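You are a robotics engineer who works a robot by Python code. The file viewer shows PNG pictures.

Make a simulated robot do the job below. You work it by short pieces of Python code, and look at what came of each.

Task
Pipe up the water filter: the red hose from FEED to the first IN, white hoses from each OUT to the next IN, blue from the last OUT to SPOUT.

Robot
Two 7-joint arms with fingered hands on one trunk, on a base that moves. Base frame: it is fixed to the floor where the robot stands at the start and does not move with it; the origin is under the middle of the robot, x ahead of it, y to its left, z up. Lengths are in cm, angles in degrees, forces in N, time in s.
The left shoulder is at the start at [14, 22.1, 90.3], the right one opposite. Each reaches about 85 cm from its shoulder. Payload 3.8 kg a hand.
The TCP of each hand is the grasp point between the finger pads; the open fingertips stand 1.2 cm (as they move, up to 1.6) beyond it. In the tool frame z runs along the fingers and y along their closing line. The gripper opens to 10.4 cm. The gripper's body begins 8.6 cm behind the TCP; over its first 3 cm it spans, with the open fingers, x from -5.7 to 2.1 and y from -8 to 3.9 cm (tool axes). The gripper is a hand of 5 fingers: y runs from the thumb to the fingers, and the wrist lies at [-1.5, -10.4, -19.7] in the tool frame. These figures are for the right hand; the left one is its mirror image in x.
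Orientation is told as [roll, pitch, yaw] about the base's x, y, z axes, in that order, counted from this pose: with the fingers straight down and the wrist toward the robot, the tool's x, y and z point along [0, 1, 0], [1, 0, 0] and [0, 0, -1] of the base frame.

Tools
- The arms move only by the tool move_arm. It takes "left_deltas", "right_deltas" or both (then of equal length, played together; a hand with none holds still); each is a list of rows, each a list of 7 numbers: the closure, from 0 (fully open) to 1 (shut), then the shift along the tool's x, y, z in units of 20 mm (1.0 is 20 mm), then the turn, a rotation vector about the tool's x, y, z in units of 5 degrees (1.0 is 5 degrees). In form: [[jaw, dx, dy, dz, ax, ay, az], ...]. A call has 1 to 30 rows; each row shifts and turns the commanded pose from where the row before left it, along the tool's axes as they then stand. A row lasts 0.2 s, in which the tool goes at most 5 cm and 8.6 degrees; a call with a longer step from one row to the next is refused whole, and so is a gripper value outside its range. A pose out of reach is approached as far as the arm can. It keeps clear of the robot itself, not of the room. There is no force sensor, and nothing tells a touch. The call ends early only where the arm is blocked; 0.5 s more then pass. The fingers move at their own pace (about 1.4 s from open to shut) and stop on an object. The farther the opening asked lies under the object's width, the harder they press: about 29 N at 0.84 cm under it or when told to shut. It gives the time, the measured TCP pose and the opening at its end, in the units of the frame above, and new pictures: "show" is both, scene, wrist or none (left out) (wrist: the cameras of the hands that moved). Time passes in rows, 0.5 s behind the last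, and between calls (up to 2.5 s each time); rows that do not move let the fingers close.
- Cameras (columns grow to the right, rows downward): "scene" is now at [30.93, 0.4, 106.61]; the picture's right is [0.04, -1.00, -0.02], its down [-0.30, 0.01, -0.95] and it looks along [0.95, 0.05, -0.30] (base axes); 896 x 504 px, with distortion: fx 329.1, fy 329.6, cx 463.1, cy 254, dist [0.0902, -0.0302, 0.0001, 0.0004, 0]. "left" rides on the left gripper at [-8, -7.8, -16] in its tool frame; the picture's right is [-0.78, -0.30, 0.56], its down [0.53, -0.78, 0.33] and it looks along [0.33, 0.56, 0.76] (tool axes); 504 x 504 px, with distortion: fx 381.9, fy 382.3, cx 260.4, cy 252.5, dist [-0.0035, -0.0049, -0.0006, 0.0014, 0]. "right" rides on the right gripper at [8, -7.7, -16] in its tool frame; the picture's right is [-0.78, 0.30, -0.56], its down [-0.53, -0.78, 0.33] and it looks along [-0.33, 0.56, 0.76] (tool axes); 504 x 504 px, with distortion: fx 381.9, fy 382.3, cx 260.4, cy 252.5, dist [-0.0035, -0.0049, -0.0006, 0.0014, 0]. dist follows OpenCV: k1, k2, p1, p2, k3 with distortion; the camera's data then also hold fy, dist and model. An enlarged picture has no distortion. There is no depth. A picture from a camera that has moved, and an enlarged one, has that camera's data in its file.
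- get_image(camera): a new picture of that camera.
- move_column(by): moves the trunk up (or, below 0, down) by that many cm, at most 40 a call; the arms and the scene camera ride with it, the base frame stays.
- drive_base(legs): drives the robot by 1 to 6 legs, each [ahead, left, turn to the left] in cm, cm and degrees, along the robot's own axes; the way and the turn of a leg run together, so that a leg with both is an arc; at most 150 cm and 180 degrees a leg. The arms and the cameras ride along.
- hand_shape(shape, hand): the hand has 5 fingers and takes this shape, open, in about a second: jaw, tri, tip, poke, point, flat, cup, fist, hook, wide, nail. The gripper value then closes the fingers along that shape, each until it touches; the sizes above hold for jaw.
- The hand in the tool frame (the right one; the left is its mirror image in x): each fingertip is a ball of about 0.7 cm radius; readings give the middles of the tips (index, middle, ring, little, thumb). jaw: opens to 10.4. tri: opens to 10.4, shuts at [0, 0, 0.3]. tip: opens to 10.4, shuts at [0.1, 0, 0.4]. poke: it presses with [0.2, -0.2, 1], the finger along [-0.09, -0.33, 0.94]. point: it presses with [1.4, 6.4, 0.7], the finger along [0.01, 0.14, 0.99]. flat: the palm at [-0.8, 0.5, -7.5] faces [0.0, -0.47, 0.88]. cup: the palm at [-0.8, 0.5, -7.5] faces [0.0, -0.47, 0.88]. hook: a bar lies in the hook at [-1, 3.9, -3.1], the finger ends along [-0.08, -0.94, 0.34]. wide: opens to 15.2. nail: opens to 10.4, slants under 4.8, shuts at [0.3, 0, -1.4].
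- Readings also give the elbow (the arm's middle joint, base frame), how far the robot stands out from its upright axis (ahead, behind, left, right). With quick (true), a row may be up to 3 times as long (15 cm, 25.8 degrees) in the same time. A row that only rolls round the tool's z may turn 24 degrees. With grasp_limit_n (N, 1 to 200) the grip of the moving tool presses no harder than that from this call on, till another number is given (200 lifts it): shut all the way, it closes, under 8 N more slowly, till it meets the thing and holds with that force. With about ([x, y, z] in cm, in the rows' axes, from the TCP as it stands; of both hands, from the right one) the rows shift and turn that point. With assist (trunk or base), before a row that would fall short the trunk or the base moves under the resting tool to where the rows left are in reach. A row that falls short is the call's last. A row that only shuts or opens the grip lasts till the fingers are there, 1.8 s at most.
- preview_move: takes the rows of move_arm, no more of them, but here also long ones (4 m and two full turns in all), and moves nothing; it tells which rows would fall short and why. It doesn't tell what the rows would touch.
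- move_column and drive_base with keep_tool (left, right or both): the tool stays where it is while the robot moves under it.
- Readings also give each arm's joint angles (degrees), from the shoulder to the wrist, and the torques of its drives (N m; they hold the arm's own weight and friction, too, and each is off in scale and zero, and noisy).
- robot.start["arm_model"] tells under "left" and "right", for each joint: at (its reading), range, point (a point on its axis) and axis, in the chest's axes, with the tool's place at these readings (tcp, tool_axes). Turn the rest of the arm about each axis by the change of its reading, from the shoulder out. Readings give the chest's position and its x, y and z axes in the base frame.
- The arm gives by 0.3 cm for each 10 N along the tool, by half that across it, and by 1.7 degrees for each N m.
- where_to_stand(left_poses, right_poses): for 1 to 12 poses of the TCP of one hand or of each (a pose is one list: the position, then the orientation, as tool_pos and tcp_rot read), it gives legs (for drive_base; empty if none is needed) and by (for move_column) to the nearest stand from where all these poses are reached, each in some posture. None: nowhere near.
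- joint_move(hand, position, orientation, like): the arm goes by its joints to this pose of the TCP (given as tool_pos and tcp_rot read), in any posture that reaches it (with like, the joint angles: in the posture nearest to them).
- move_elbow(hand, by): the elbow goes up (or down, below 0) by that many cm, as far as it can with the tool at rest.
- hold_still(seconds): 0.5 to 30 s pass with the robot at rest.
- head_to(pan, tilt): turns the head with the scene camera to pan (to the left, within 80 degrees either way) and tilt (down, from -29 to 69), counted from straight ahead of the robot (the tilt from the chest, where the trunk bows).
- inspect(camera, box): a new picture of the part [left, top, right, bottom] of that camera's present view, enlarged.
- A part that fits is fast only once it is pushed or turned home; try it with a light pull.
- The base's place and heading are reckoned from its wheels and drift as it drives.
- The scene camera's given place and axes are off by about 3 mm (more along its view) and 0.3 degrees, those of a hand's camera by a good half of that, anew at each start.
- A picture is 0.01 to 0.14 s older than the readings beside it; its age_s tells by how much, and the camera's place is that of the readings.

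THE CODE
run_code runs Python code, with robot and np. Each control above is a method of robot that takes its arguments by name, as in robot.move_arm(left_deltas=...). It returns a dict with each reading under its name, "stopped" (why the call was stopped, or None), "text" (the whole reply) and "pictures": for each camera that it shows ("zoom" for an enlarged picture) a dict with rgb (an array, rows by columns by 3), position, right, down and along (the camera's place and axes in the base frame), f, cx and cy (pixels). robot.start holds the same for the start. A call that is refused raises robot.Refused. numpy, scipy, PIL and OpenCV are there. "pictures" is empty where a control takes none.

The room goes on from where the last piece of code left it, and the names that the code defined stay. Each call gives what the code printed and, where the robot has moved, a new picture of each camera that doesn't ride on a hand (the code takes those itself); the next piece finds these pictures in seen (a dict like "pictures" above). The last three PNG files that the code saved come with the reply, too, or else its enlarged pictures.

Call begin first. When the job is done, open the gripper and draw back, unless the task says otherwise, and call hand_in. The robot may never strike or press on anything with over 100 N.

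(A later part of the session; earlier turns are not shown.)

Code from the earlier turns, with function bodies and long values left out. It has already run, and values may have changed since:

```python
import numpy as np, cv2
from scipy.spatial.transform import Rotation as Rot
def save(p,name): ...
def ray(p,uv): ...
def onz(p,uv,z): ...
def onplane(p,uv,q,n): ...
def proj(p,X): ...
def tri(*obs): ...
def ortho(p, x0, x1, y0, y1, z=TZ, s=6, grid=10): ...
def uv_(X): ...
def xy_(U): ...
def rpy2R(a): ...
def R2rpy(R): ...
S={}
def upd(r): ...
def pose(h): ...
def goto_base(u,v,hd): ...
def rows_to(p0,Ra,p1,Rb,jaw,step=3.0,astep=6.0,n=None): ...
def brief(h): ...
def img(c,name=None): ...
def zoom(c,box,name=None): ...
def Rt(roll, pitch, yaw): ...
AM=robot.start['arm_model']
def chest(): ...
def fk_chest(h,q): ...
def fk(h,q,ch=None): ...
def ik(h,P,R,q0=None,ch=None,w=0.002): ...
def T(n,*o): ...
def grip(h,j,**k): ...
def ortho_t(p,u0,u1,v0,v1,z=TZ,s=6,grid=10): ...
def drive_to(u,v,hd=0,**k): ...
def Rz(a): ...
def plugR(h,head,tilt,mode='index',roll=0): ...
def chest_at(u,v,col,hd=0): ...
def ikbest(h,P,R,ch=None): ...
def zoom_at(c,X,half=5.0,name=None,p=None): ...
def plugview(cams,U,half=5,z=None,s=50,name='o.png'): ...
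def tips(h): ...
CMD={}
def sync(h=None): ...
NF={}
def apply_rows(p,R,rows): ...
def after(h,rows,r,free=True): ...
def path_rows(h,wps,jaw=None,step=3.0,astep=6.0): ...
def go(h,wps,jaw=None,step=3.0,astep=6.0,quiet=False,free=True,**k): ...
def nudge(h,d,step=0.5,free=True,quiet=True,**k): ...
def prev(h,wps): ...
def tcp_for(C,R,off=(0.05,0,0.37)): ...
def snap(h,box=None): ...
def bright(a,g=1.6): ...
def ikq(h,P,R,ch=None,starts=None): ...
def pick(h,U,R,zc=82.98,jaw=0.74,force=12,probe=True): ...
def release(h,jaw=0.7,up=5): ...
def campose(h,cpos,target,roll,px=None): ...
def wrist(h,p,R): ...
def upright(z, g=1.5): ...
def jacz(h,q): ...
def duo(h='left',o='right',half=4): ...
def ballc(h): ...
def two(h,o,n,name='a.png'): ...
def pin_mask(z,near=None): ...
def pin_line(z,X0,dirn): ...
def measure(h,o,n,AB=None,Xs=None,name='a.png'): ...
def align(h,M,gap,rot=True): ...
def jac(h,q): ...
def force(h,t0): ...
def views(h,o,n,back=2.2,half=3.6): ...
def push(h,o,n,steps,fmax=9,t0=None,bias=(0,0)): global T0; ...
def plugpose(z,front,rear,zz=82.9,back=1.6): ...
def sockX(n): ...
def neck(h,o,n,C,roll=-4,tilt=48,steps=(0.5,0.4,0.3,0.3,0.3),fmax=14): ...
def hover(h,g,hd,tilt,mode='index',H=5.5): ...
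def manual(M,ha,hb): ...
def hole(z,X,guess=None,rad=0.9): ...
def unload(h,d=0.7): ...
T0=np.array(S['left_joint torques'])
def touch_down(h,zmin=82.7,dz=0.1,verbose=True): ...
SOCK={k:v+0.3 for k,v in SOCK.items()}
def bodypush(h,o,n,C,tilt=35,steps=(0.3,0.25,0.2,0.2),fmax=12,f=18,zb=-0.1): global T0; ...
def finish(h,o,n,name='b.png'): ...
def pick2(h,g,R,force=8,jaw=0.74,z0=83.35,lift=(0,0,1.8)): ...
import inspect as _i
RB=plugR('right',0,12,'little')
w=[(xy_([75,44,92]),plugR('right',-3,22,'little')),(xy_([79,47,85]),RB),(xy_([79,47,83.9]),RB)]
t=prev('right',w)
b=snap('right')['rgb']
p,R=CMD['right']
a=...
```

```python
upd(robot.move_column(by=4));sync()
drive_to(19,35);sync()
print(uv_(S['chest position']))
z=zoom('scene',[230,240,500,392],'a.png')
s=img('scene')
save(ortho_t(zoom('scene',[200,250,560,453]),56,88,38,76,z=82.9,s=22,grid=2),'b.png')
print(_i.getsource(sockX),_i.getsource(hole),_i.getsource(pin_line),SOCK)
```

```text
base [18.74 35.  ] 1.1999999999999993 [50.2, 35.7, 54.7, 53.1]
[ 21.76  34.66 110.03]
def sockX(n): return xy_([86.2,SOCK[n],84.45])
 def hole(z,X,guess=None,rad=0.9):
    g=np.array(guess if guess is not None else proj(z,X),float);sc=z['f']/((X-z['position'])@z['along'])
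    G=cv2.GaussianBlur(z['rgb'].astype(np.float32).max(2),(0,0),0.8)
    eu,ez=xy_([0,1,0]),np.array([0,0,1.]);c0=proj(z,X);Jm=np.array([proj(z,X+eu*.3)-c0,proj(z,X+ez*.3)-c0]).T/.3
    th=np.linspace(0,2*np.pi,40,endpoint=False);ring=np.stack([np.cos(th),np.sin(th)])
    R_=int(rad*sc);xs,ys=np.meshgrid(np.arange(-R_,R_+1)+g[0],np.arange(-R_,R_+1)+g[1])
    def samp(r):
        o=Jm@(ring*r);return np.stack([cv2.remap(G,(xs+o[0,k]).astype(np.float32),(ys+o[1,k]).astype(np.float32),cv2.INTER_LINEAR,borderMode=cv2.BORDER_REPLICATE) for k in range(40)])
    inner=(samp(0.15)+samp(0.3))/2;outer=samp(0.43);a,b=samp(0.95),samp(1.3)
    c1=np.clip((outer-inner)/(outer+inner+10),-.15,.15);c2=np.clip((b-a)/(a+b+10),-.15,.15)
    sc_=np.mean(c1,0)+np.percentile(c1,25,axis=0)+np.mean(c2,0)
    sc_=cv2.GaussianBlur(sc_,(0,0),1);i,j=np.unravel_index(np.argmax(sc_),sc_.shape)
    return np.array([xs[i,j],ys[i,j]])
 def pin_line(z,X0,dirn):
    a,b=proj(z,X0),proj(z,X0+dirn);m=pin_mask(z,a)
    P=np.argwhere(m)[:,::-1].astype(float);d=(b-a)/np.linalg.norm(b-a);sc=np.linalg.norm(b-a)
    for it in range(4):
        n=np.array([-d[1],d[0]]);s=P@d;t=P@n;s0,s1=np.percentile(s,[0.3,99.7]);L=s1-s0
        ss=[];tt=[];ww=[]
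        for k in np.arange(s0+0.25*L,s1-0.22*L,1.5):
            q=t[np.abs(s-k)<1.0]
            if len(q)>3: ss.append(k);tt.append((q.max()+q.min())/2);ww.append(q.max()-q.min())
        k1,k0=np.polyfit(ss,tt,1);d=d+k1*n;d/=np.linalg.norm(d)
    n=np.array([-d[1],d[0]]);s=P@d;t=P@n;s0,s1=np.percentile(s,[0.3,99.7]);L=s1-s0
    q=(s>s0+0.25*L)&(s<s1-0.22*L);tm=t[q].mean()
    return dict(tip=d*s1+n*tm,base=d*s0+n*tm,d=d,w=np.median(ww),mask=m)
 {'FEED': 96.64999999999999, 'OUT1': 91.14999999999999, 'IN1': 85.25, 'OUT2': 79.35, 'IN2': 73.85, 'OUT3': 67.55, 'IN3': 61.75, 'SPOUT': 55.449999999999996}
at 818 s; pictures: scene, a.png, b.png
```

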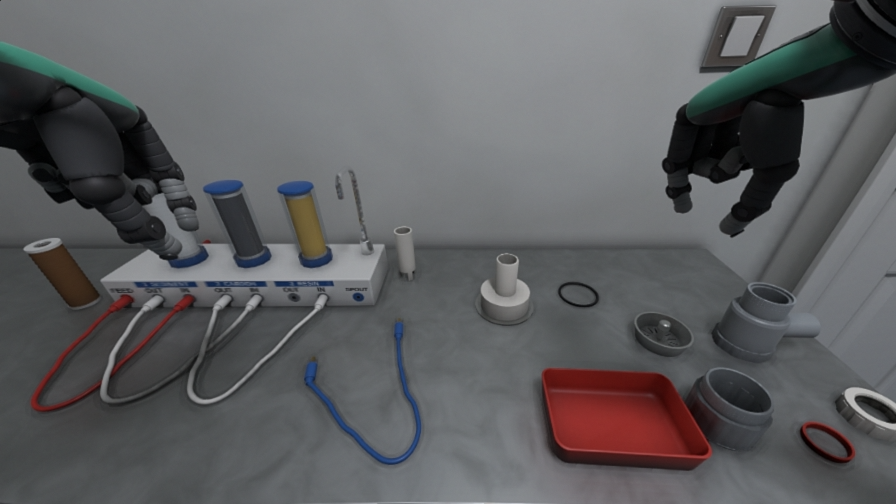

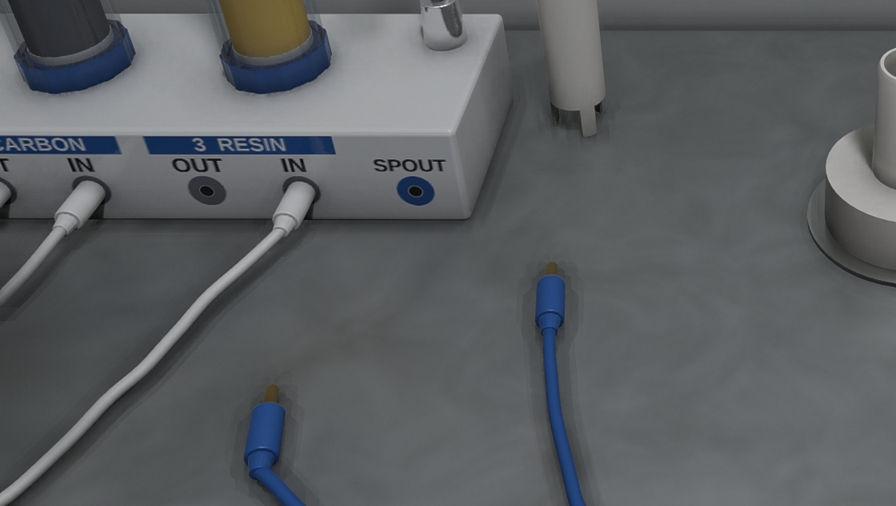

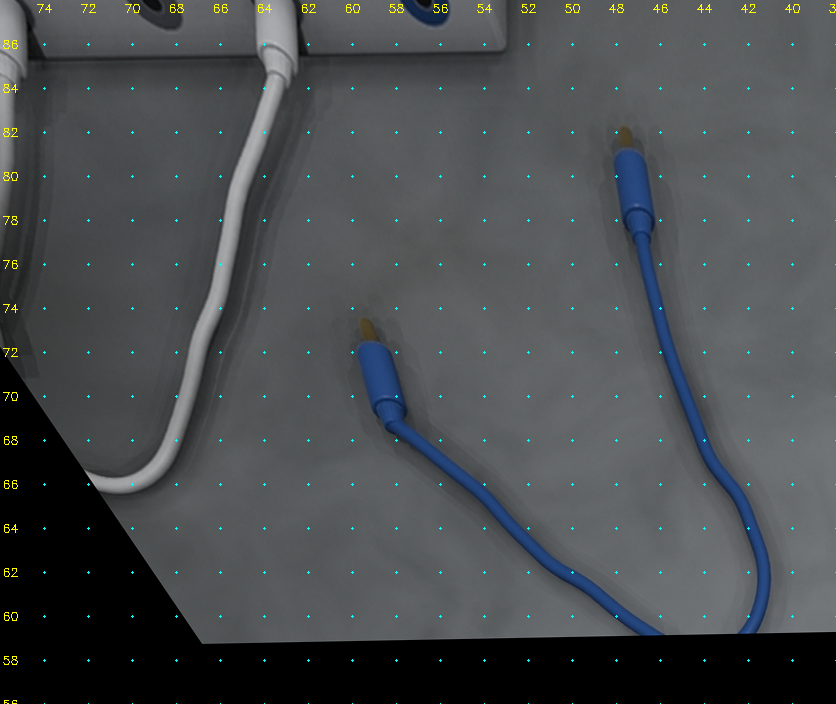

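```python
for n,px in (('OUT3',(206,191)),('SPOUT',(415,191))):
    X=onz(z,px,84.3);o,d=ray(z,px);ou,du=uv_(o),uv_(d);print(n,uv_(X),ou+du*(86.2-ou[0])/du[0])
for P,hd in (([70.7,58.9,83.2],13),([70.7,58.9,83.2],6),([79.5,47.3,83.2],8)):
    for tl in (25,30,35,40):
        q,e,a,m=ikq('left',xy_(P),plugR('left',hd,tl));print(P,hd,tl,np.round(q),round(e,1),round(a,1),round(m))
print(AM['left']['range'])
```

```text
OUT3 [86.17 67.97 84.3 ] [86.2  67.98 84.28]
SPOUT [86.39 56.06 84.3 ] [86.2  55.98 84.45]
[70.7, 58.9, 83.2] 13 25 [  93.   44.  -94.  109.   50. -114.  171.] 0.5 1.2 1
[70.7, 58.9, 83.2] 13 30 [  88.   45.  -90.  112.   43. -114.  171.] 1.1 2.5 1
[70.7, 58.9, 83.2] 13 35 [  82.   47.  -86.  114.   34. -114.  171.] 1.6 3.5 1
[70.7, 58.9, 83.2] 13 40 [  75.   48.  -81.  116.   25. -114.  171.] 1.9 4.2 1
[70.7, 58.9, 83.2] 6 25 [  88.   46.  -90.  113.   44. -114.  165.] 0.0 0.0 1
[70.7, 58.9, 83.2] 6 30 [  86.   47.  -90.  116.   39. -114.  168.] 0.0 0.0 1
[70.7, 58.9, 83.2] 6 35 [  84.   48.  -89.  118.   33. -114.  171.] 0.0 0.1 1
[70.7, 58.9, 83.2] 6 40 [  78.   49.  -85.  120.   24. -114.  171.] 0.3 0.7 1
[79.5, 47.3, 83.2] 8 25 [  88.   17.  -87.   79.   42. -114.  161.] 0.0 0.0 1
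[79.5, 47.3, 83.2] 8 30 [  87.   18.  -87.   83.   38. -114.  165.] 0.0 0.0 1
[79.5, 47.3, 83.2] 8 35 [  86.   18.  -87.   85.   33. -114.  168.] 0.0 0.0 1
[79.5, 47.3, 83.2] 8 40 [  84.   19.  -88.   88.   28. -114.  171.] 0.1 0.1 1
[[-66.0, 170.0], [-23.0, 147.0], [-147.0, 147.0], [2.0, 144.0], [-164.0, 164.0], [-115.0, 115.0], [-172.0, 172.0]]
at 818 s; pictures: none, as the robot has not moved
```

```python
for k in SOCK: SOCK[k]+=0.45
for bu,bv,hd,col in [(19,35,0,15),(19,28,0,15),(19,35,15,15),(19,28,15,15),(19,35,25,15),(14,32,10,15),(19,35,0,25),(19,35,15,25),(19,35,15,7)]:
    ch=chest_at(bu,bv,col,hd);print(bu,bv,hd,col)
    for P,h_,tl in [([70.7,58.9,83.2],13,33),([83.7,68,84.5],0,36),([79.5,47.3,83.2],8,33),([83.7,56,84.5],0,38)]:
        q,e,a,m=ikq('left',xy_(P),plugR('left',h_,tl),ch);print('   ',np.round(q),round(e,1),round(a,1),round(m))
```

```text
19 35 0 15
    [  85.   48.  -87.  115.   38. -114.  171.] 1.7 3.8 1
    [ 81.  51. -78.  96.  27. -92. 146.] 0.0 0.0 23
    [  89.   20.  -90.   86.   39. -114.  169.] 0.0 0.0 1
    [  81.   35.  -79.   93.   23. -103.  154.] 0.0 0.0 12
19 28 0 15
    [  78.   57.  -81.  118.   34. -114.  167.] 0.0 0.0 1
    [ 80.  59. -77.  94.  29. -84. 142.] 0.0 0.0 30
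    [  81.   31.  -80.   94.   29. -114.  161.] 0.0 0.0 1
    [ 80.  45. -78.  96.  24. -97. 151.] 0.0 0.0 18
19 35 15 15
    [  90.   23.  -94.  100.   39. -114.  171.] 0.0 0.0 1
    [ 85.  26. -81.  78.  25. -88. 141.] 0.0 0.0 27
    [  83.   -4.  -83.   67.   25. -109.  156.] 0.0 0.0 6
    [ 85.  11. -83.  75.  22. -96. 148.] 0.0 0.0 19
19 28 15 15
    [  79.   34.  -80.  104.   26. -113.  158.] 0.0 0.0 2
    [ 85.  33. -80.  77.  26. -81. 136.] 0.0 0.0 34
    [  83.    8.  -82.   76.   25. -108.  154.] 0.0 0.0 7
    [ 84.  21. -82.  79.  22. -91. 145.] 0.0 0.0 24
19 35 25 15
    [  82.    9.  -86.   90.   27. -114.  159.] 0.0 0.0 1
    [ 87.   9. -83.  64.  25. -82. 137.] 0.0 0.0 32
    [  84.  -21.  -85.   50.   24. -102.  151.] 0.0 0.0 2
    [ 86.  -6. -84.  60.  22. -89. 144.] 0.0 0.0 17
14 32 10 15
    [  80.   29.  -79.   95.   27. -113.  158.] 0.0 0.0 2
    [ 86.  28. -80.  68.  26. -81. 136.] 0.0 0.0 34
    [  85.    1.  -82.   60.   26. -104.  152.] 0.0 0.0 11
    [ 86.  15. -81.  66.  23. -89. 145.] 0.0 0.0 26
19 35 0 25
    [  60.   38.  -81.   97.   22. -109.  171.] 0.0 0.0 1
    [ 68.  41. -84.  77.  22. -79. 152.] 0.0 0.0 20
    [  68.   11.  -85.   65.   23. -102.  165.] 0.0 0.0 7
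    [ 68.  26. -85.  73.  19. -88. 159.] 0.0 0.0 13
19 35 15 25
    [  65.   18.  -87.   83.   20. -104.  164.] 0.0 0.0 8
    [ 72.  15. -86.  55.  21. -72. 144.] 0.0 0.0 28
    [ 69. -15. -88.  39.  21. -90. 156.] 0.0 0.0 8
    [ 71.   1. -88.  50.  18. -79. 152.] 0.0 0.0 20
19 35 15 7
    [ 119.   27.  -98.  109.   60. -114.  171.] 1.7 3.7 1
    [  98.   31.  -74.   92.   29. -101.  136.] 0.0 0.0 14
    [ 113.   -0.  -94.   80.   54. -114.  166.] 0.0 0.0 1
    [  99.   14.  -76.   88.   26. -109.  145.] 0.0 0.0 6
at 818 s; pictures: none, as the robot has not moved
```

```python
upd(robot.move_column(by=3));sync()
drive_to(17,30,hd=12);sync()
print(uv_(S['chest position']));brief('left');brief('right')
for P,h_,tl in [([70.7,58.9,83.2],13,33),([83.7,68,84.5],0,36),([79.5,47.3,83.2],8,33),([83.7,56,84.5],0,38)]:
    q,e,a,m=ikq('left',xy_(P),plugR('left',h_,tl));print('   ',np.round(q),round(e,1),round(a,1),round(m))
PO,RO=campose('right',xy_([70,20,100]),xy_([83,68,85]),-120,(150,220))
print(uv_(PO),ikbest('right',PO,RO),uv_(wrist('right',PO,RO)))
print(prev('right',[(xy_([70,34,110]),RO),(PO,RO)]))
```

```text
base [16.95 30.34] 12.4 [50.2, 38.2, 54.4, 50.9]
[ 18.75  30.19 113.28]
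left uvz [ 53.58  60.86 115.02] rpy [-10.3, 0.0, 13.0] w 3.04 elbow [ 28.22  79.83 112.42] q [89.2, 60.2, -33.9, 127.1, 76.2, -115.0, 74.1] t 822.0
right uvz [ 66.54  18.8  114.98] rpy [-9.8, -0.1, 12.3] w 2.71 elbow [ 52.05  -6.34 109.83] q [85.4, 48.1, -30.3, 118.6, 69.6, -114.5, 27.6] t 822.0
    [  75.   31.  -82.   95.   25. -109.  160.] 0.0 0.0 6
    [ 81.  28. -82.  67.  25. -76. 138.] 0.0 0.0 34
    [  79.    3.  -84.   64.   24. -101.  154.] 0.0 0.0 14
    [ 80.  16. -83.  68.  21. -86. 147.] 0.0 0.0 25
[ 77.01  38.13 101.25] e0.0/0 m44 q[ 84  53 -75 100 -56  34  50] el[ 51  -7 108] [ 70.71  18.78 110.45]
every row is in reach
at 822 s; pictures: scene
```

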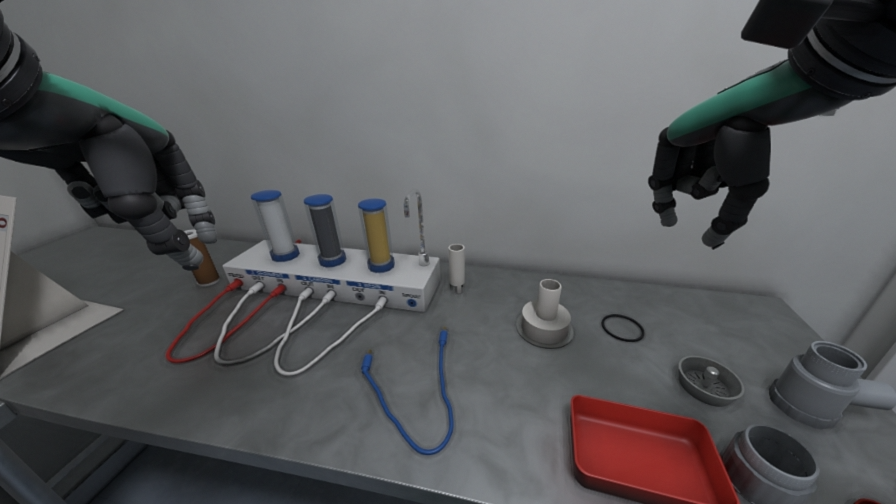

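```python
PO,RO=campose('right',xy_([68,14,101]),xy_([83,66,85]),-120,(150,220))
w=[(xy_([71,30,111]),RO),(PO,RO)];print(uv_(PO),prev('right',w))
go('right',w,jaw=0.9,astep=8)
P,RL=hover('left',[70.7,58.9],10,33,H=6);print(uv_(P))
w=[(xy_([68,57,104]),plugR('left',-25,25)),(P+np.array([0,0,4]),RL),(P,RL)];t=prev('left',w);print(t)
if t.startswith('every'):
    go('left',w,jaw=0.74,astep=7)
    Z=plugview(['left','scene'],[70.7,58.9],half=5,s=50,z=82.9)
```

```text
[ 75.31  32.   102.36] every row is in reach
right uvz [ 75.07  31.95 102.27] rpy [-71.0, 7.2, 114.8] w 0.71 elbow [46.25 -6.55 97.05] q [45.9, 45.5, -23.3, 108.5, 98.9, -58.4, -119.8] t 826.3
[70.49 56.19 88.9 ]
every row is in reach
left uvz [70.57 56.23 88.85] rpy [-33.1, 0.0, 80.9] w 2.38 elbow [ 40.57  70.12 105.99] q [85.0, 30.2, -86.6, 100.7, 34.1, -112.1, 161.0] t 829.7
at 830 s; pictures: scene, o.png
```

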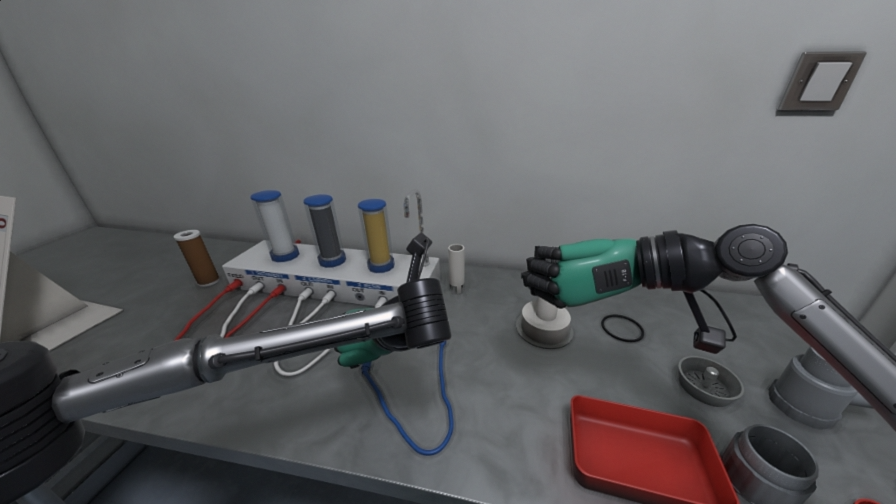

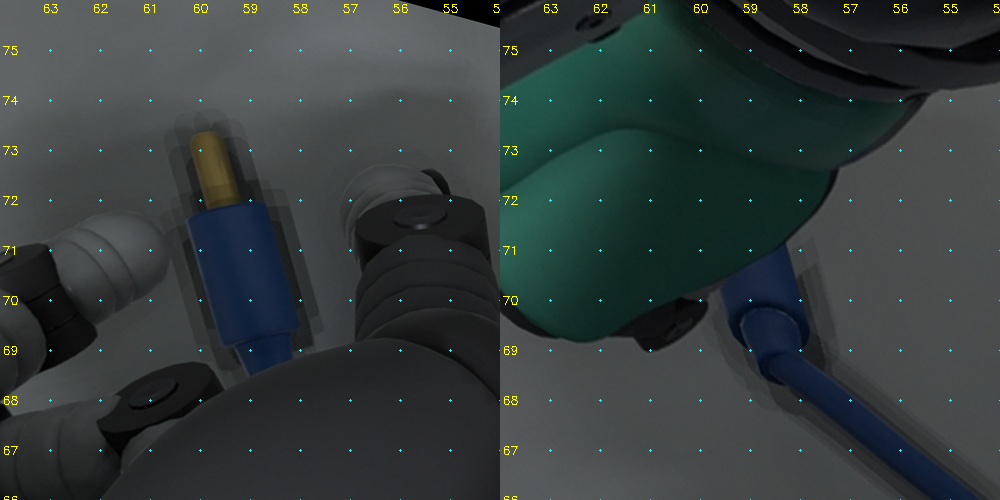

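```python
RL=plugR('left',13.5,33)
print(prev('left',[(xy_([70.3,59.1,86]),RL),(xy_([70.3,59.1,83.2]),RL)]))
pick2('left',[70.3,59.1],RL,force=8,z0=83.4,lift=(0,0,1.8))
```

```text
every row is in reach
left uvz [70.07 59.05 83.68] rpy [-33.0, -0.1, 84.6] w 2.38 elbow [ 39.34  70.76 103.87] q [79.7, 32.0, -88.0, 97.6, 30.4, -108.4, 163.9] t 832.1
83.57 83.65 [19.74  0.1   7.02  1.1  -0.6  -0.22 -0.09] fz 0.0
83.47 83.44 [20.62  0.75  7.17  1.81 -0.58 -0.27  0.01] fz -0.7
83.37 83.39 [20.02  0.25  6.96  1.2  -0.6  -0.19 -0.08] fz 0.2
83.27 83.48 [19.79  0.35  7.12  1.15 -0.61 -0.23 -0.04] fz -0.0
83.17 83.22 [18.89  0.57  6.62  1.3  -0.27 -0.1  -0.07] fz 1.9
True [[69.89 61.13 82.92]
 [70.73 57.04 82.96]]
834.3 2.4 [-0.11, 1.95, 0.43] [0.04, -2.15, 0.28]
835.7 0.87 [-0.08, 1.08, 0.37] [-0.06, -1.33, 0.28]
836.9 0.94 [-0.08, 1.08, 0.37] [-0.03, -1.32, 0.4]
at 837 s; pictures: scene, c.png
```

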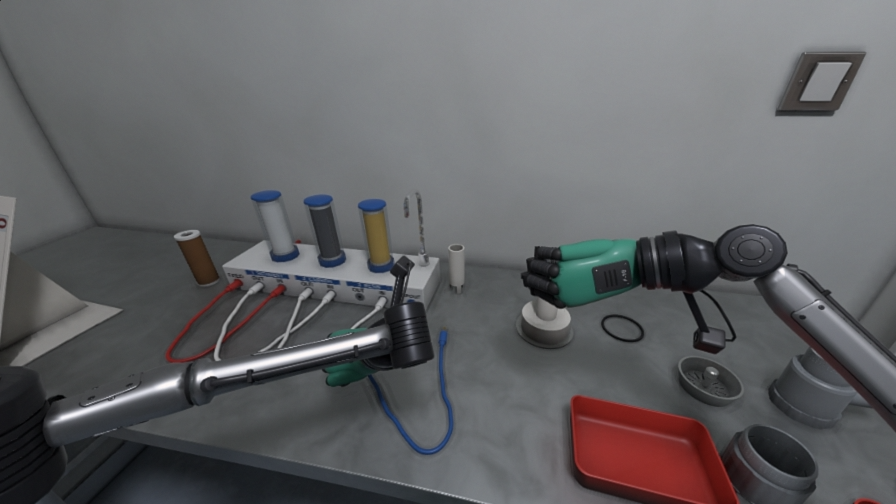

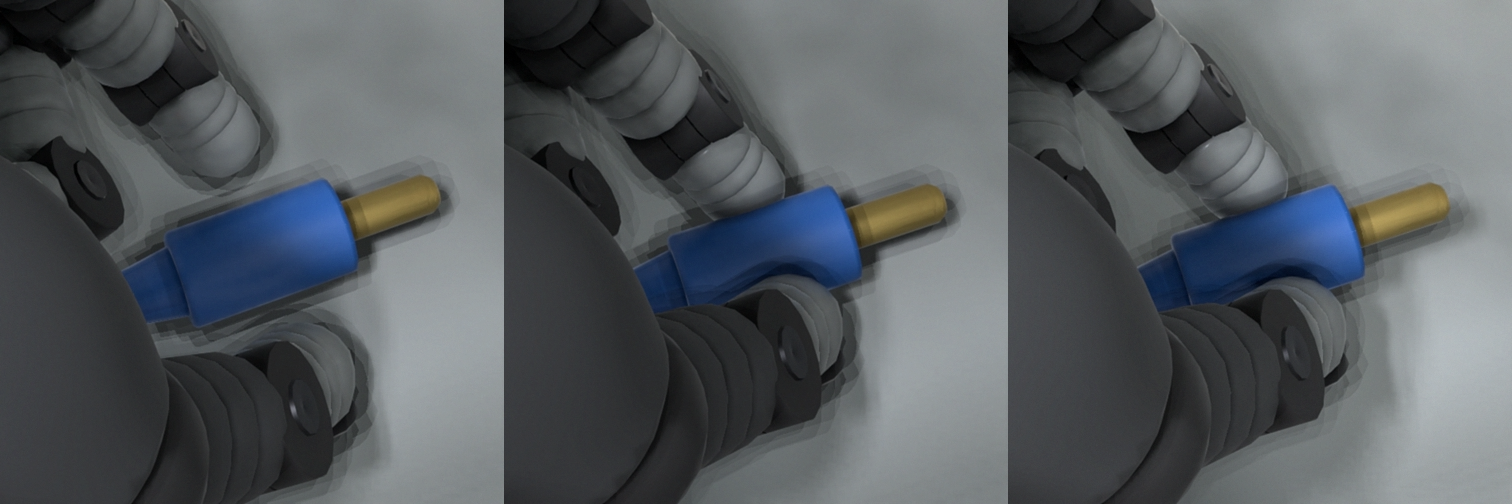

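```python
R0=plugR('left',0,34)
go('left',[(xy_([71,61,87.5]),plugR('left',10,33)),(xy_([75,68,87.5]),plugR('left',3,34)),(xy_([79.8,68.1,85.4]),R0)],step=1.0,astep=3)
M=measure('left','right','OUT3')
```

```text
resync left [ 0.   -0.07 -0.05] [-29.61 -21.21  68.64]
left uvz [79.8  68.03 85.35] rpy [-34.2, -0.1, 70.9] w 0.8 elbow [ 38.68  72.3  106.44] q [85.3, 36.5, -88.4, 80.7, 30.5, -81.0, 142.2] t 841.1
hole [85.73 68.38 84.23] [0.12, 0.12] tip [83.07 68.2  84.79] [0.11, 0.11] hole-tip [ 2.66  0.18 -0.56] yaw -0.4 pitch(up) 2.3 tip-ball [ 2.99  0.03 -0.42] w 0.8
at 842 s; pictures: scene, a.png
```

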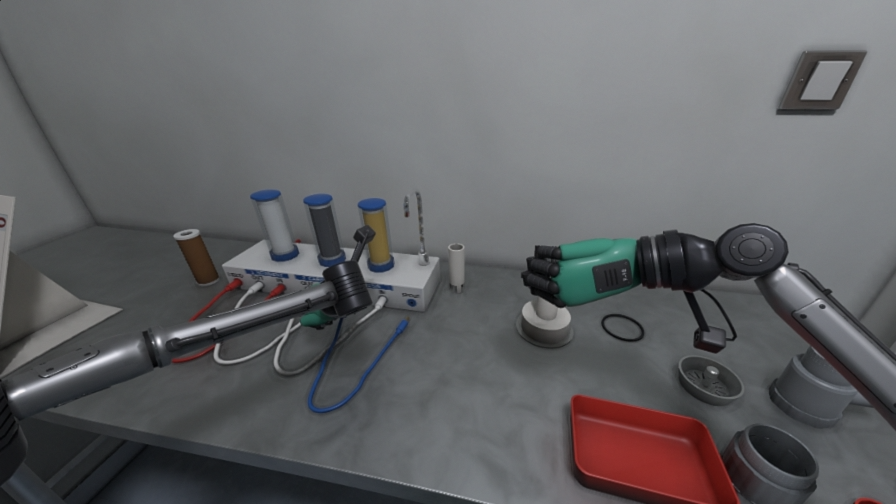

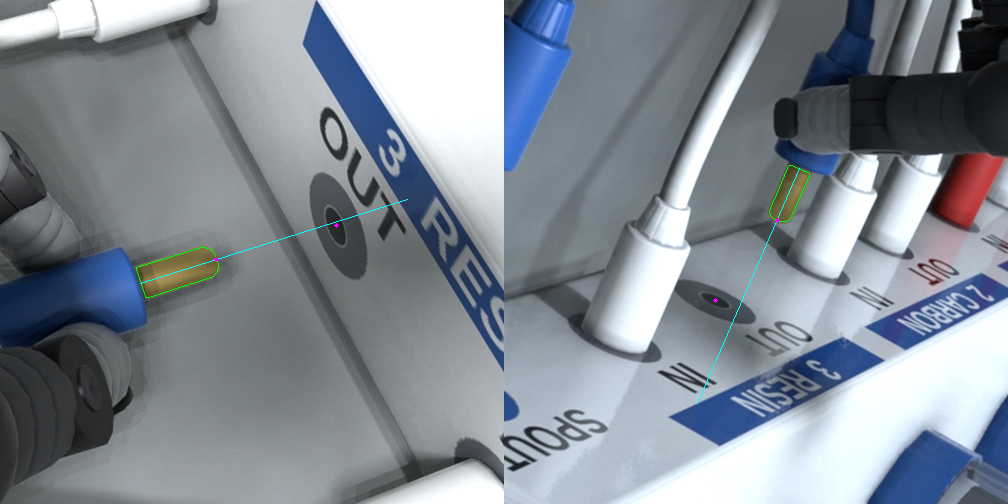

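```python
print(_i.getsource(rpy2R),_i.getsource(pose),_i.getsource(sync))
import types
fs={k:v for k,v in globals().items() if isinstance(v,types.FunctionType) and v.__globals__ is globals()}
def names(c):
    s=set(c.co_names)
    for k in c.co_consts:
        if isinstance(k,types.CodeType): s|=names(k)
    return s
used=set()
for f in fs.values(): used|=names(f.__code__)
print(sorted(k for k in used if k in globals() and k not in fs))
```

```text
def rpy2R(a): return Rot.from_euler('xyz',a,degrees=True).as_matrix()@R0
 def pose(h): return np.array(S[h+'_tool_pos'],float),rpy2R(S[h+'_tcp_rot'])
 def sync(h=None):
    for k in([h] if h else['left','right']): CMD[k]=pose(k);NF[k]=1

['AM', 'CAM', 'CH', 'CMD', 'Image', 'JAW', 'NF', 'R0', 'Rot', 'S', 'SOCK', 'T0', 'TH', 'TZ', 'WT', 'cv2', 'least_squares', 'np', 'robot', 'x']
at 842 s; pictures: none, as the robot has not moved
```

```python
R0=np.array([[0,1,0],[1,0,0],[0,0,-1.]]).T
sync('left')
print(np.degrees(Rot.from_matrix(CMD['left'][1]@plugR('left',0,34).T).as_rotvec()),np.degrees(Rot.from_matrix(CMD['right'][1]@pose('right')[1].T).as_rotvec()))
NF['left']=3
M=measure('left','right','OUT3')
align('left',M,0.55)
M=measure('left','right','OUT3')
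```

```text
[ 0.03 -0.22 -0.1 ] [-0.02  0.01  0.1 ]
hole [85.75 68.42 84.19] [0.11, 0.11] tip [83.07 68.21 84.79] [0.1, 0.1] hole-tip [ 2.68  0.22 -0.6 ] yaw 0.1 pitch(up) 2.1 tip-ball [ 3.09  0.28 -0.28] w 0.8
hole [85.74 68.48 84.18] [0.1, 0.1] tip [85.27 68.45 84.1 ] [0.1, 0.1] hole-tip [0.47 0.03 0.08] yaw 1.2 pitch(up) 0.2 tip-ball [ 3.16  0.21 -0.39] w 0.77
at 843 s; pictures: scene, a.png
```

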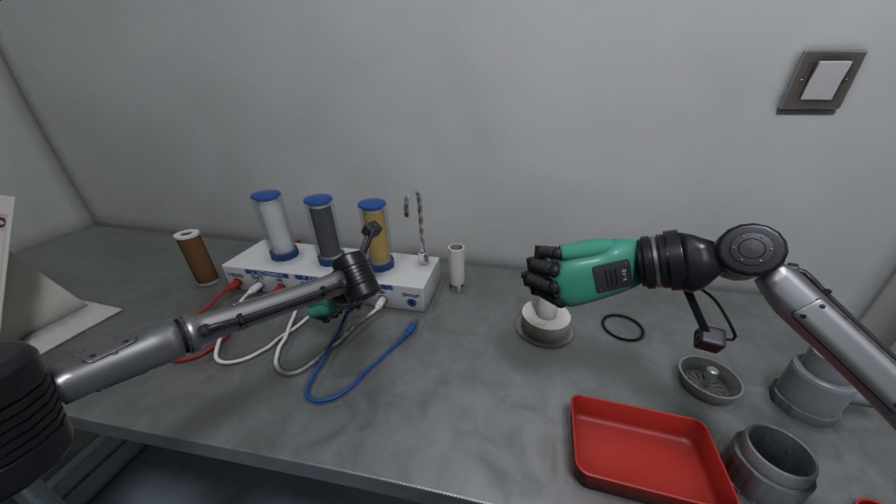

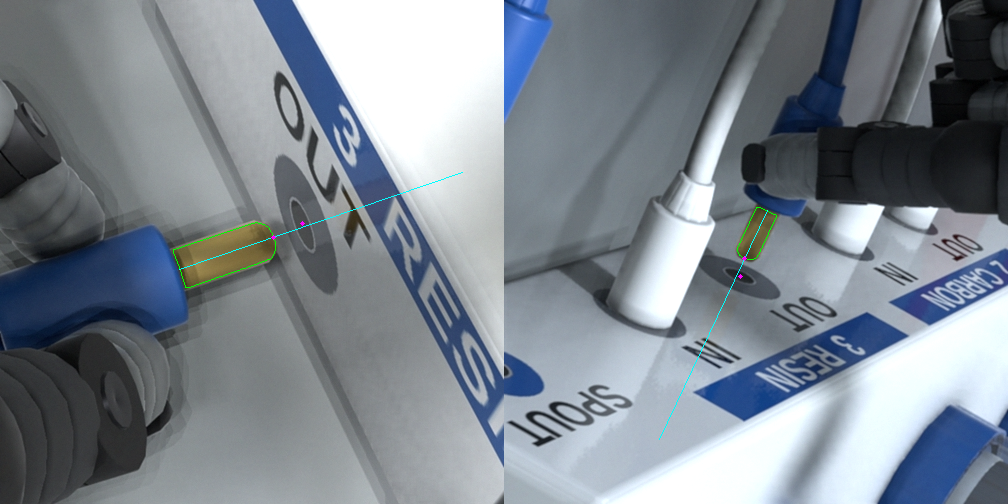

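```python
for k in SOCK: SOCK[k]+=0.45
def sockX(n): return xy_([85.8,SOCK[n],84.3])
nudge('left',[0.15,0.03,0.08],free=False)
push('left','right','OUT3',[0.35,0.25,0.2],fmax=4)
```

```text
cmd [82.45 68.3  84.92] meas [82.58 68.32 84.92] F [ 0.22  0.3  -0.36] w 0.77 [-0.06, 1.21, 0.52] [-0.1, -1.46, 0.26]
cmd [82.7  68.3  84.92] meas [82.72 68.42 84.99] F [ 0.82  0.55 -1.24] w 0.77 [-0.06, 1.21, 0.52] [-0.1, -1.46, 0.26]
cmd [82.9  68.3  84.92] meas [82.81 68.44 84.93] F [0.84 0.44 0.11] w 0.77 [-0.06, 1.21, 0.52] [-0.1, -1.46, 0.26]
at 846 s; pictures: scene, a.png
```

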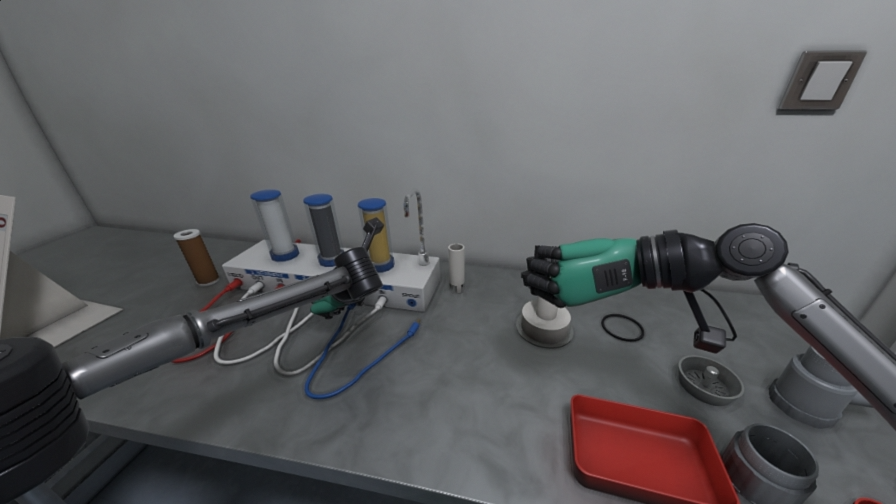

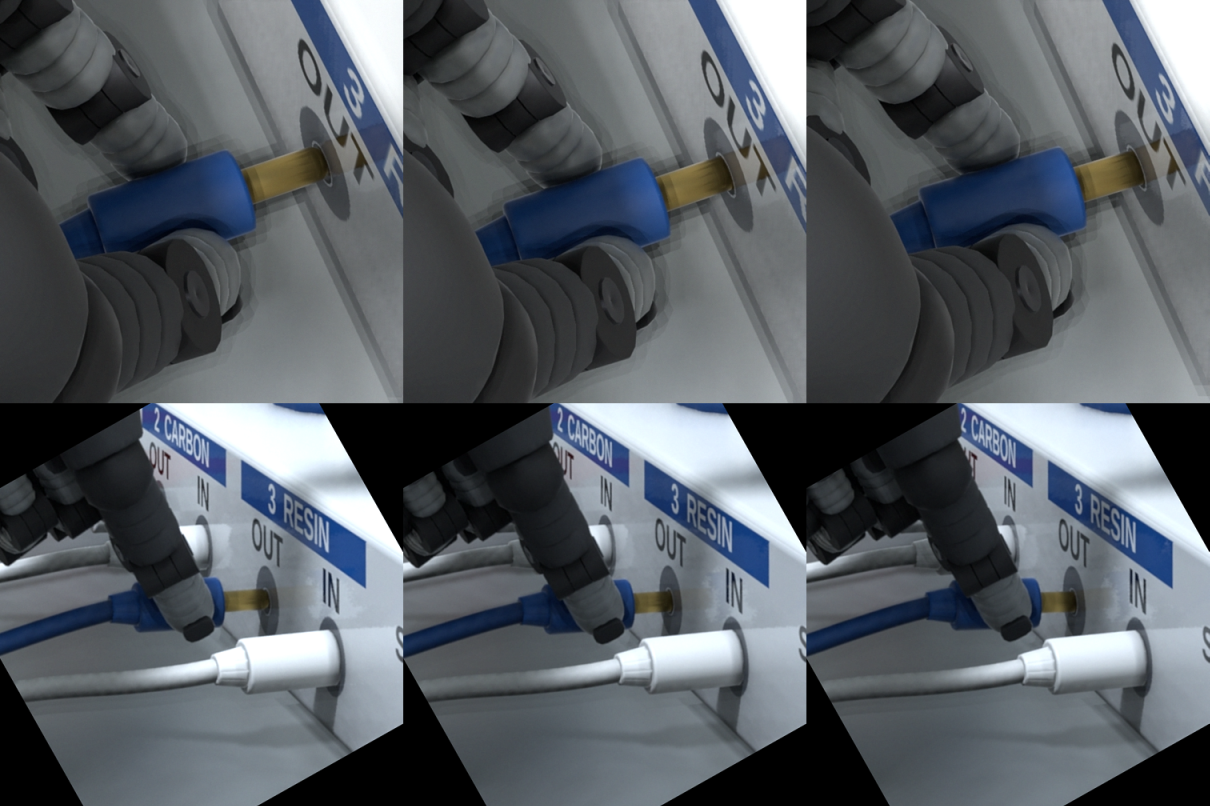

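```python
push('left','right','OUT3',[0.2],fmax=4,t0=T0)
grip('left',1.0,grasp_limit_n=16)
push('left','right','OUT3',[0.25,0.25,0.2],fmax=6,t0=T0)
```

```text
cmd [83.1  68.3  84.92] meas [83.06 68.46 85.02] F [ 1.79  0.16 -0.1 ] w 0.78 [-0.06, 1.21, 0.52] [0.04, -1.36, 0.31]
cmd [83.35 68.3  84.92] meas [83.18 68.63 85.03] F [ 5.17 -0.48  1.34] w 0.73 [-0.45, 1.05, 0.52] [-0.13, -1.25, 0.18]
cmd [83.6  68.3  84.92] meas [83.3  68.53 84.96] F [ 7.07 -1.18  1.85] w 0.8 [-0.45, 1.05, 0.52] [-0.13, -1.25, 0.18]
at 850 s; pictures: scene, a.png
```

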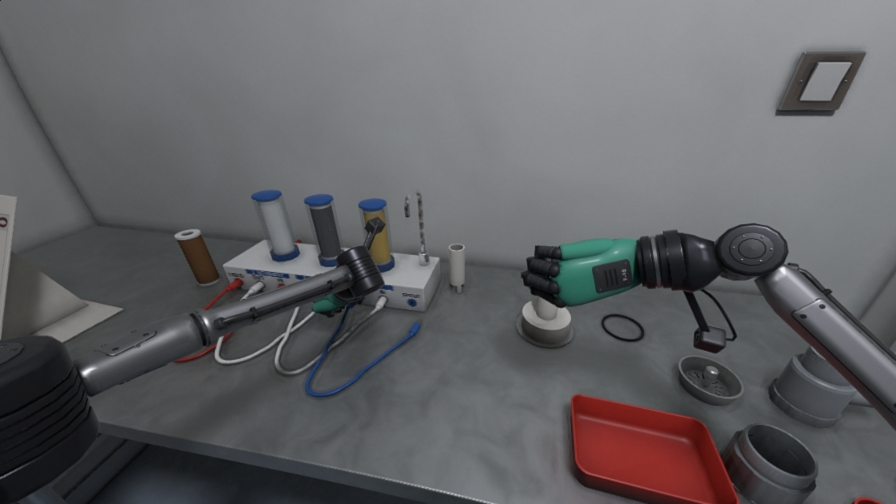

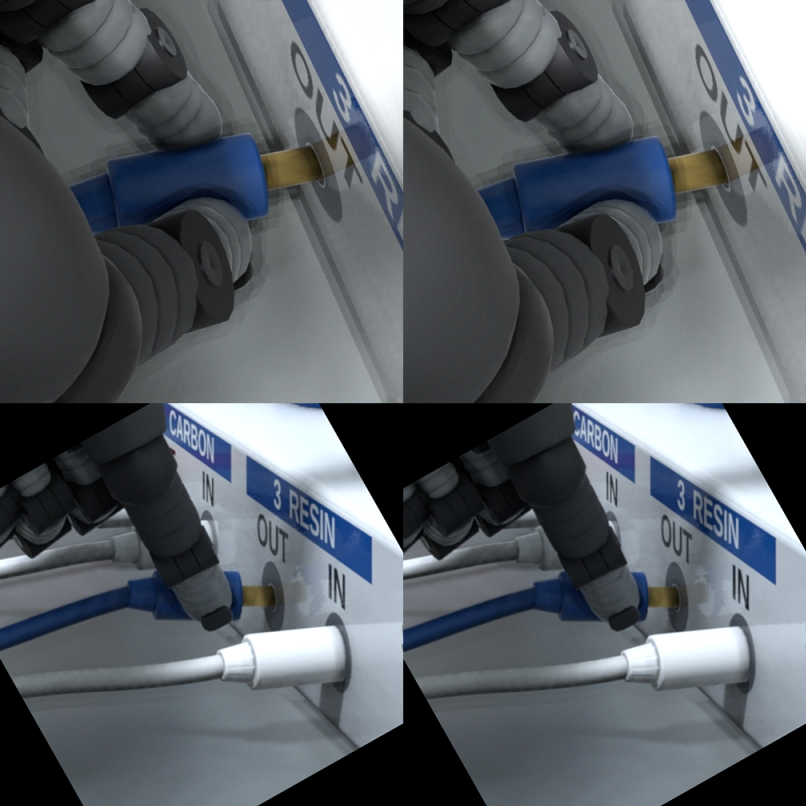

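```python
nudge('left',[-0.45,-0.15,-0.08],step=0.2,free=False);print(force('left',T0));a=views('left','right','OUT3')
nudge('left',[0,-0.2,0],step=0.2,free=False);print(force('left',T0),uv_(pose('left')[0]),S['left_fingertips'][0],S['left_fingertips'][4]);b=views('left','right','OUT3')
save(np.hstack([a,b]),'a.png')
```

```text
[-0.77 -0.31 -0.05]
[-2.24 -1.46 -1.09] [83.17 68.09 85.  ] [-0.06, 1.14, 0.4] [-0.46, -1.19, 0.25]
at 852 s; pictures: scene, a.png
```

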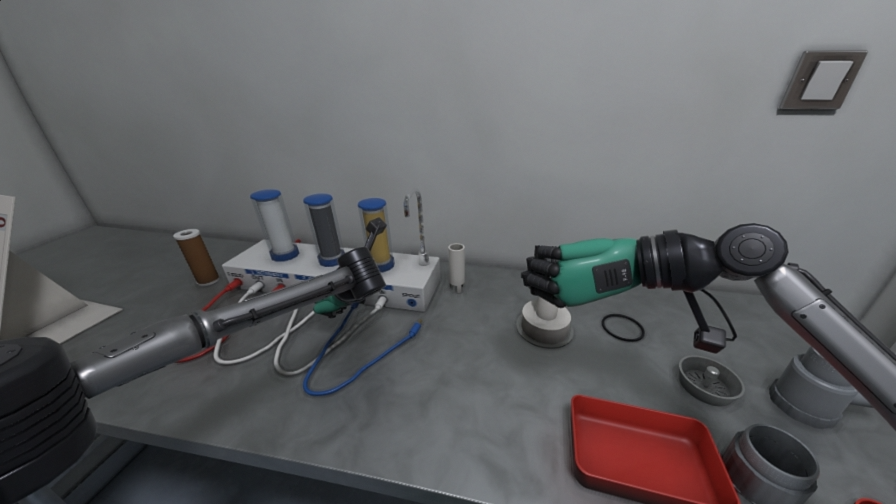

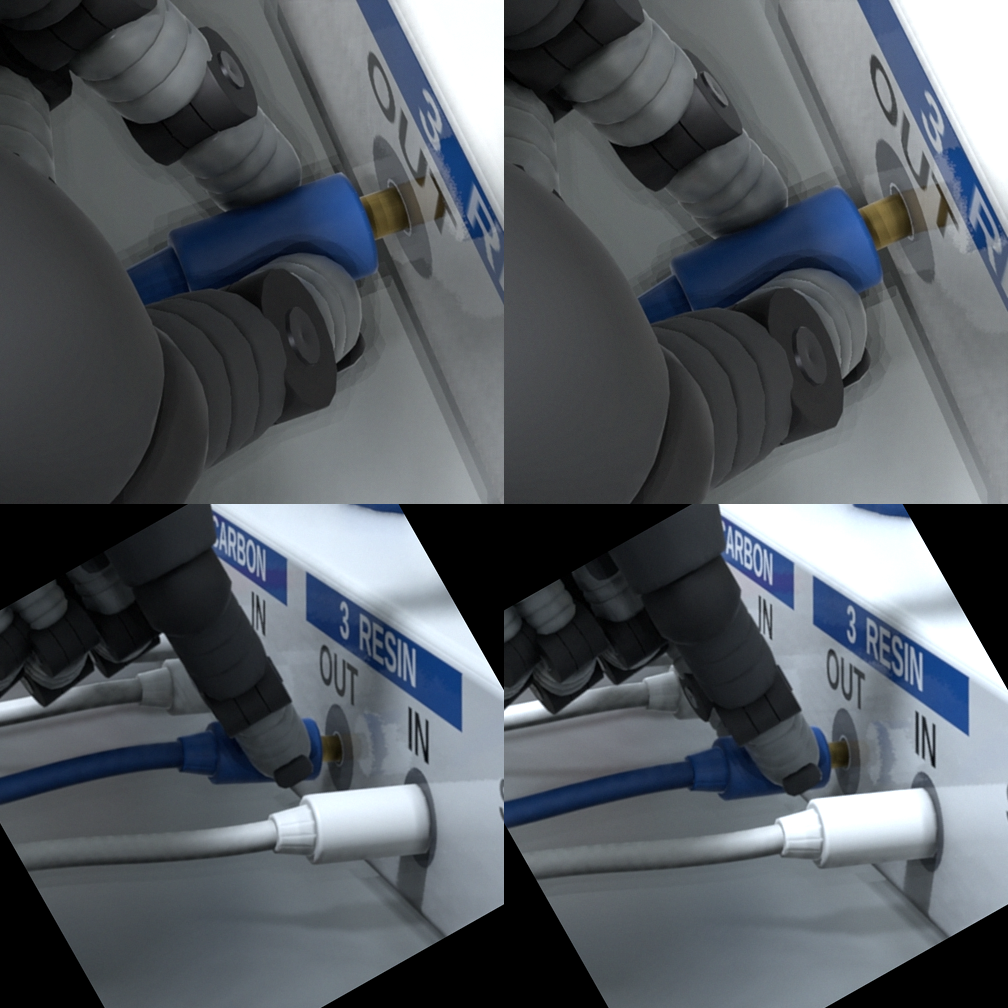

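```python
nudge('left',[0.1,0.15,0.03],step=0.2,free=False);print(force('left',T0),uv_(pose('left')[0]),S['left_fingertips'][0],S['left_fingertips'][4])
bodypush('left','right','OUT3',[83.35,68.28,84.2],tilt=36,steps=(0.3,0.25,0.2),fmax=10,zb=-0.15)
```

```text
[-0.76 -1.58 -0.86] [83.21 68.09 85.07] [-0.06, 1.14, 0.4] [-0.3, -1.19, 0.3]
left uvz [83.22 68.25 84.35] rpy [-35.8, 2.3, 70.8] w 2.72 elbow [ 40.27  70.6  105.64] q [83.8, 31.5, -86.1, 70.4, 30.3, -75.1, 140.1] t 854.6
1.04 [-0.29, 1.15, 0.39] [0.01, -1.18, 0.24] [-1.88 -2.44  2.34]
cmd [83.43 68.25 84.39] meas [83.16 68.28 84.46] F [ 1.81 -1.65  1.95] w 1.04 [-0.29, 1.15, 0.39] [0.01, -1.18, 0.24]
cmd [83.68 68.23 84.35] meas [83.28 68.42 84.52] F [ 5.39 -0.33  3.13] w 1.04 [-0.29, 1.15, 0.39] [0.0, -1.09, 0.24]
cmd [83.88 68.21 84.32] meas [83.39 68.29 84.57] F [ 7.48 -0.91  3.55] w 1.04 [-0.29, 1.15, 0.39] [0.11, -1.06, 0.19]
at 859 s; pictures: scene, b.png, a.png
```

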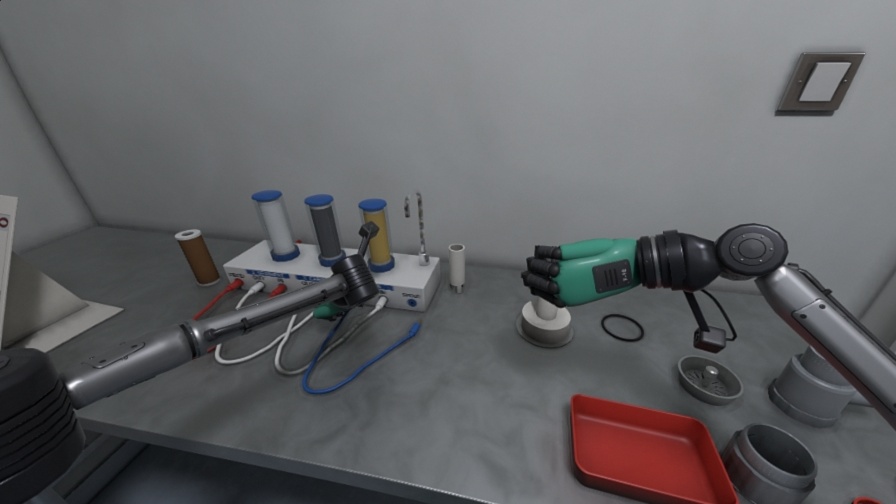

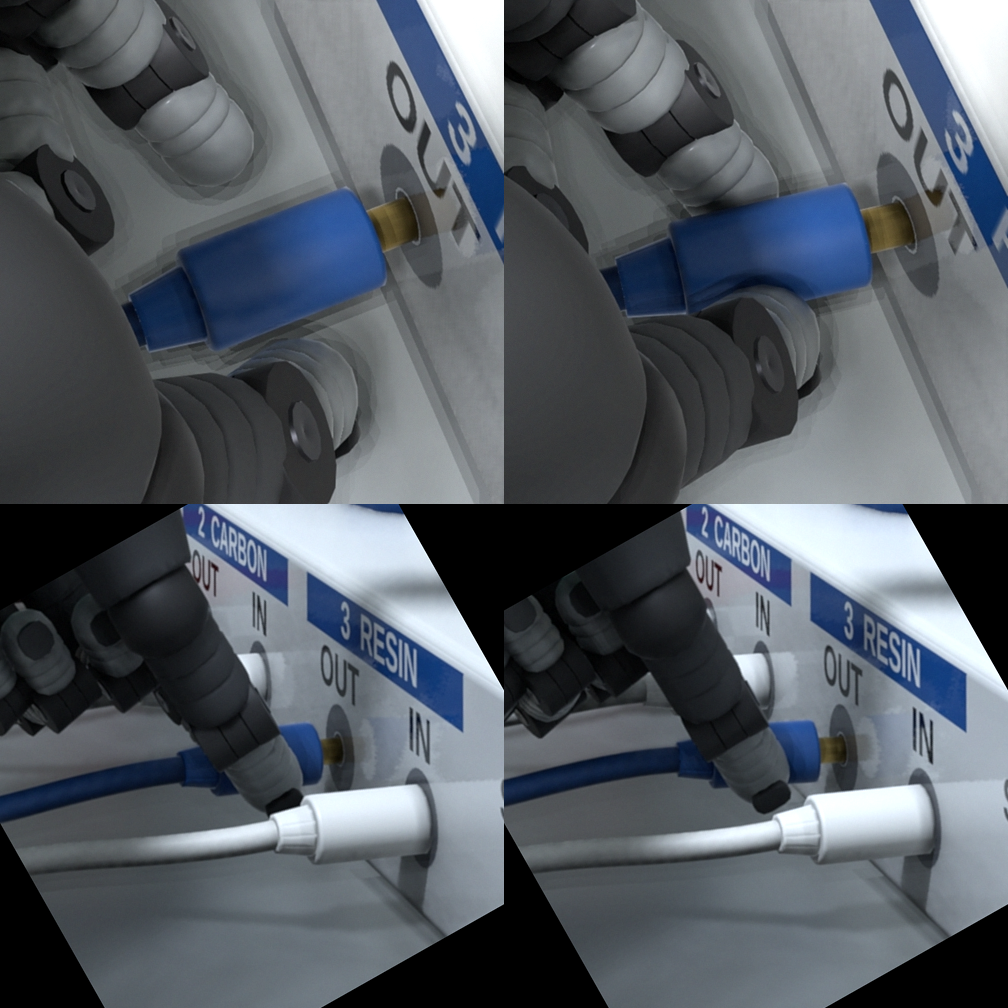

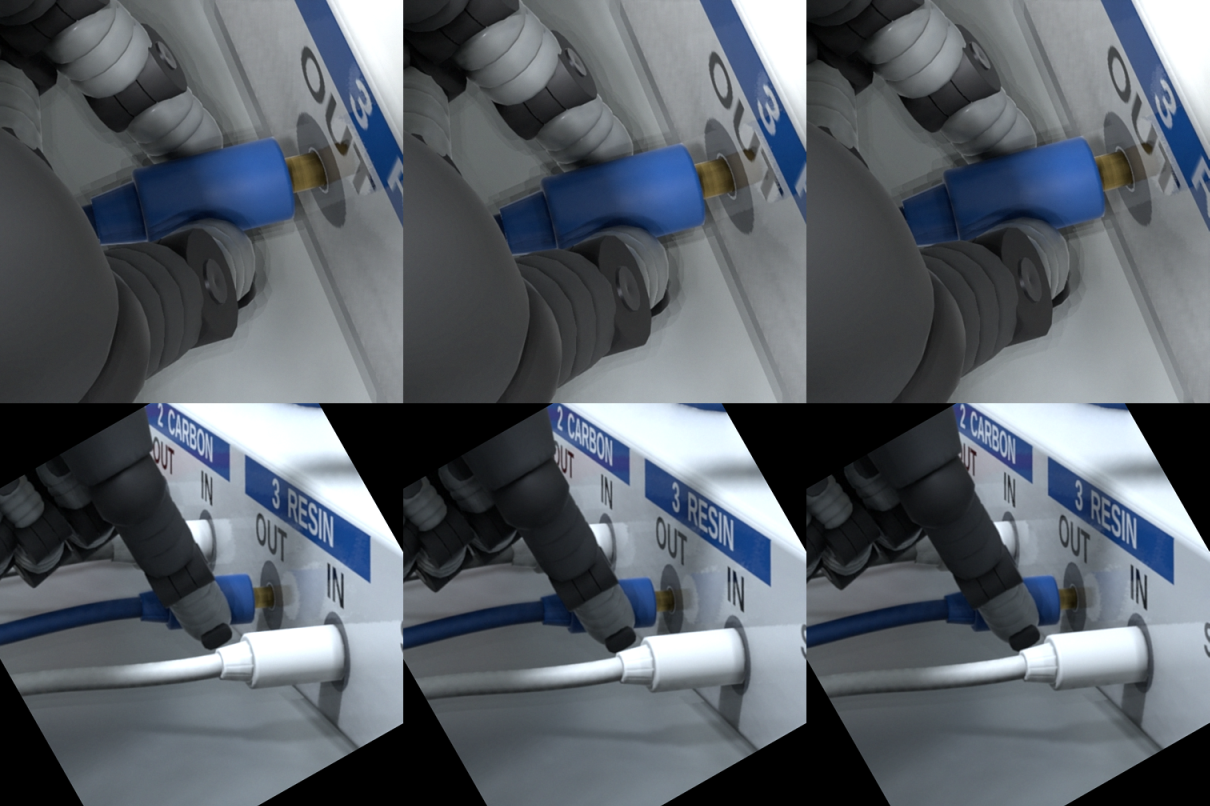

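```python
nudge('left',[0.0,-0.03,-0.15],step=0.15,free=False);print(force('left',T0))
push('left','right','OUT3',[0.2,0.2,0.2],fmax=12,t0=T0,bias=(0,-0.35))
```

```text
[ 8.6  -0.8   0.79]
cmd [84.08 68.18 84.1 ] meas [83.36 68.35 84.41] F [10.99  0.17  0.69] w 1.03 [-0.29, 1.15, 0.39] [0.11, -1.06, 0.19]
cmd [84.28 68.18 84.03] meas [83.7  68.3  84.56] F [10.99  0.58 -1.  ] w 1.03 [-0.29, 1.15, 0.39] [0.43, -1.17, 0.2]
cmd [84.48 68.18 83.96] meas [83.87 68.38 84.36] F [11.43  0.42 -2.35] w 1.04 [-0.29, 1.15, 0.39] [0.43, -1.17, 0.2]
at 862 s; pictures: scene, a.png
```

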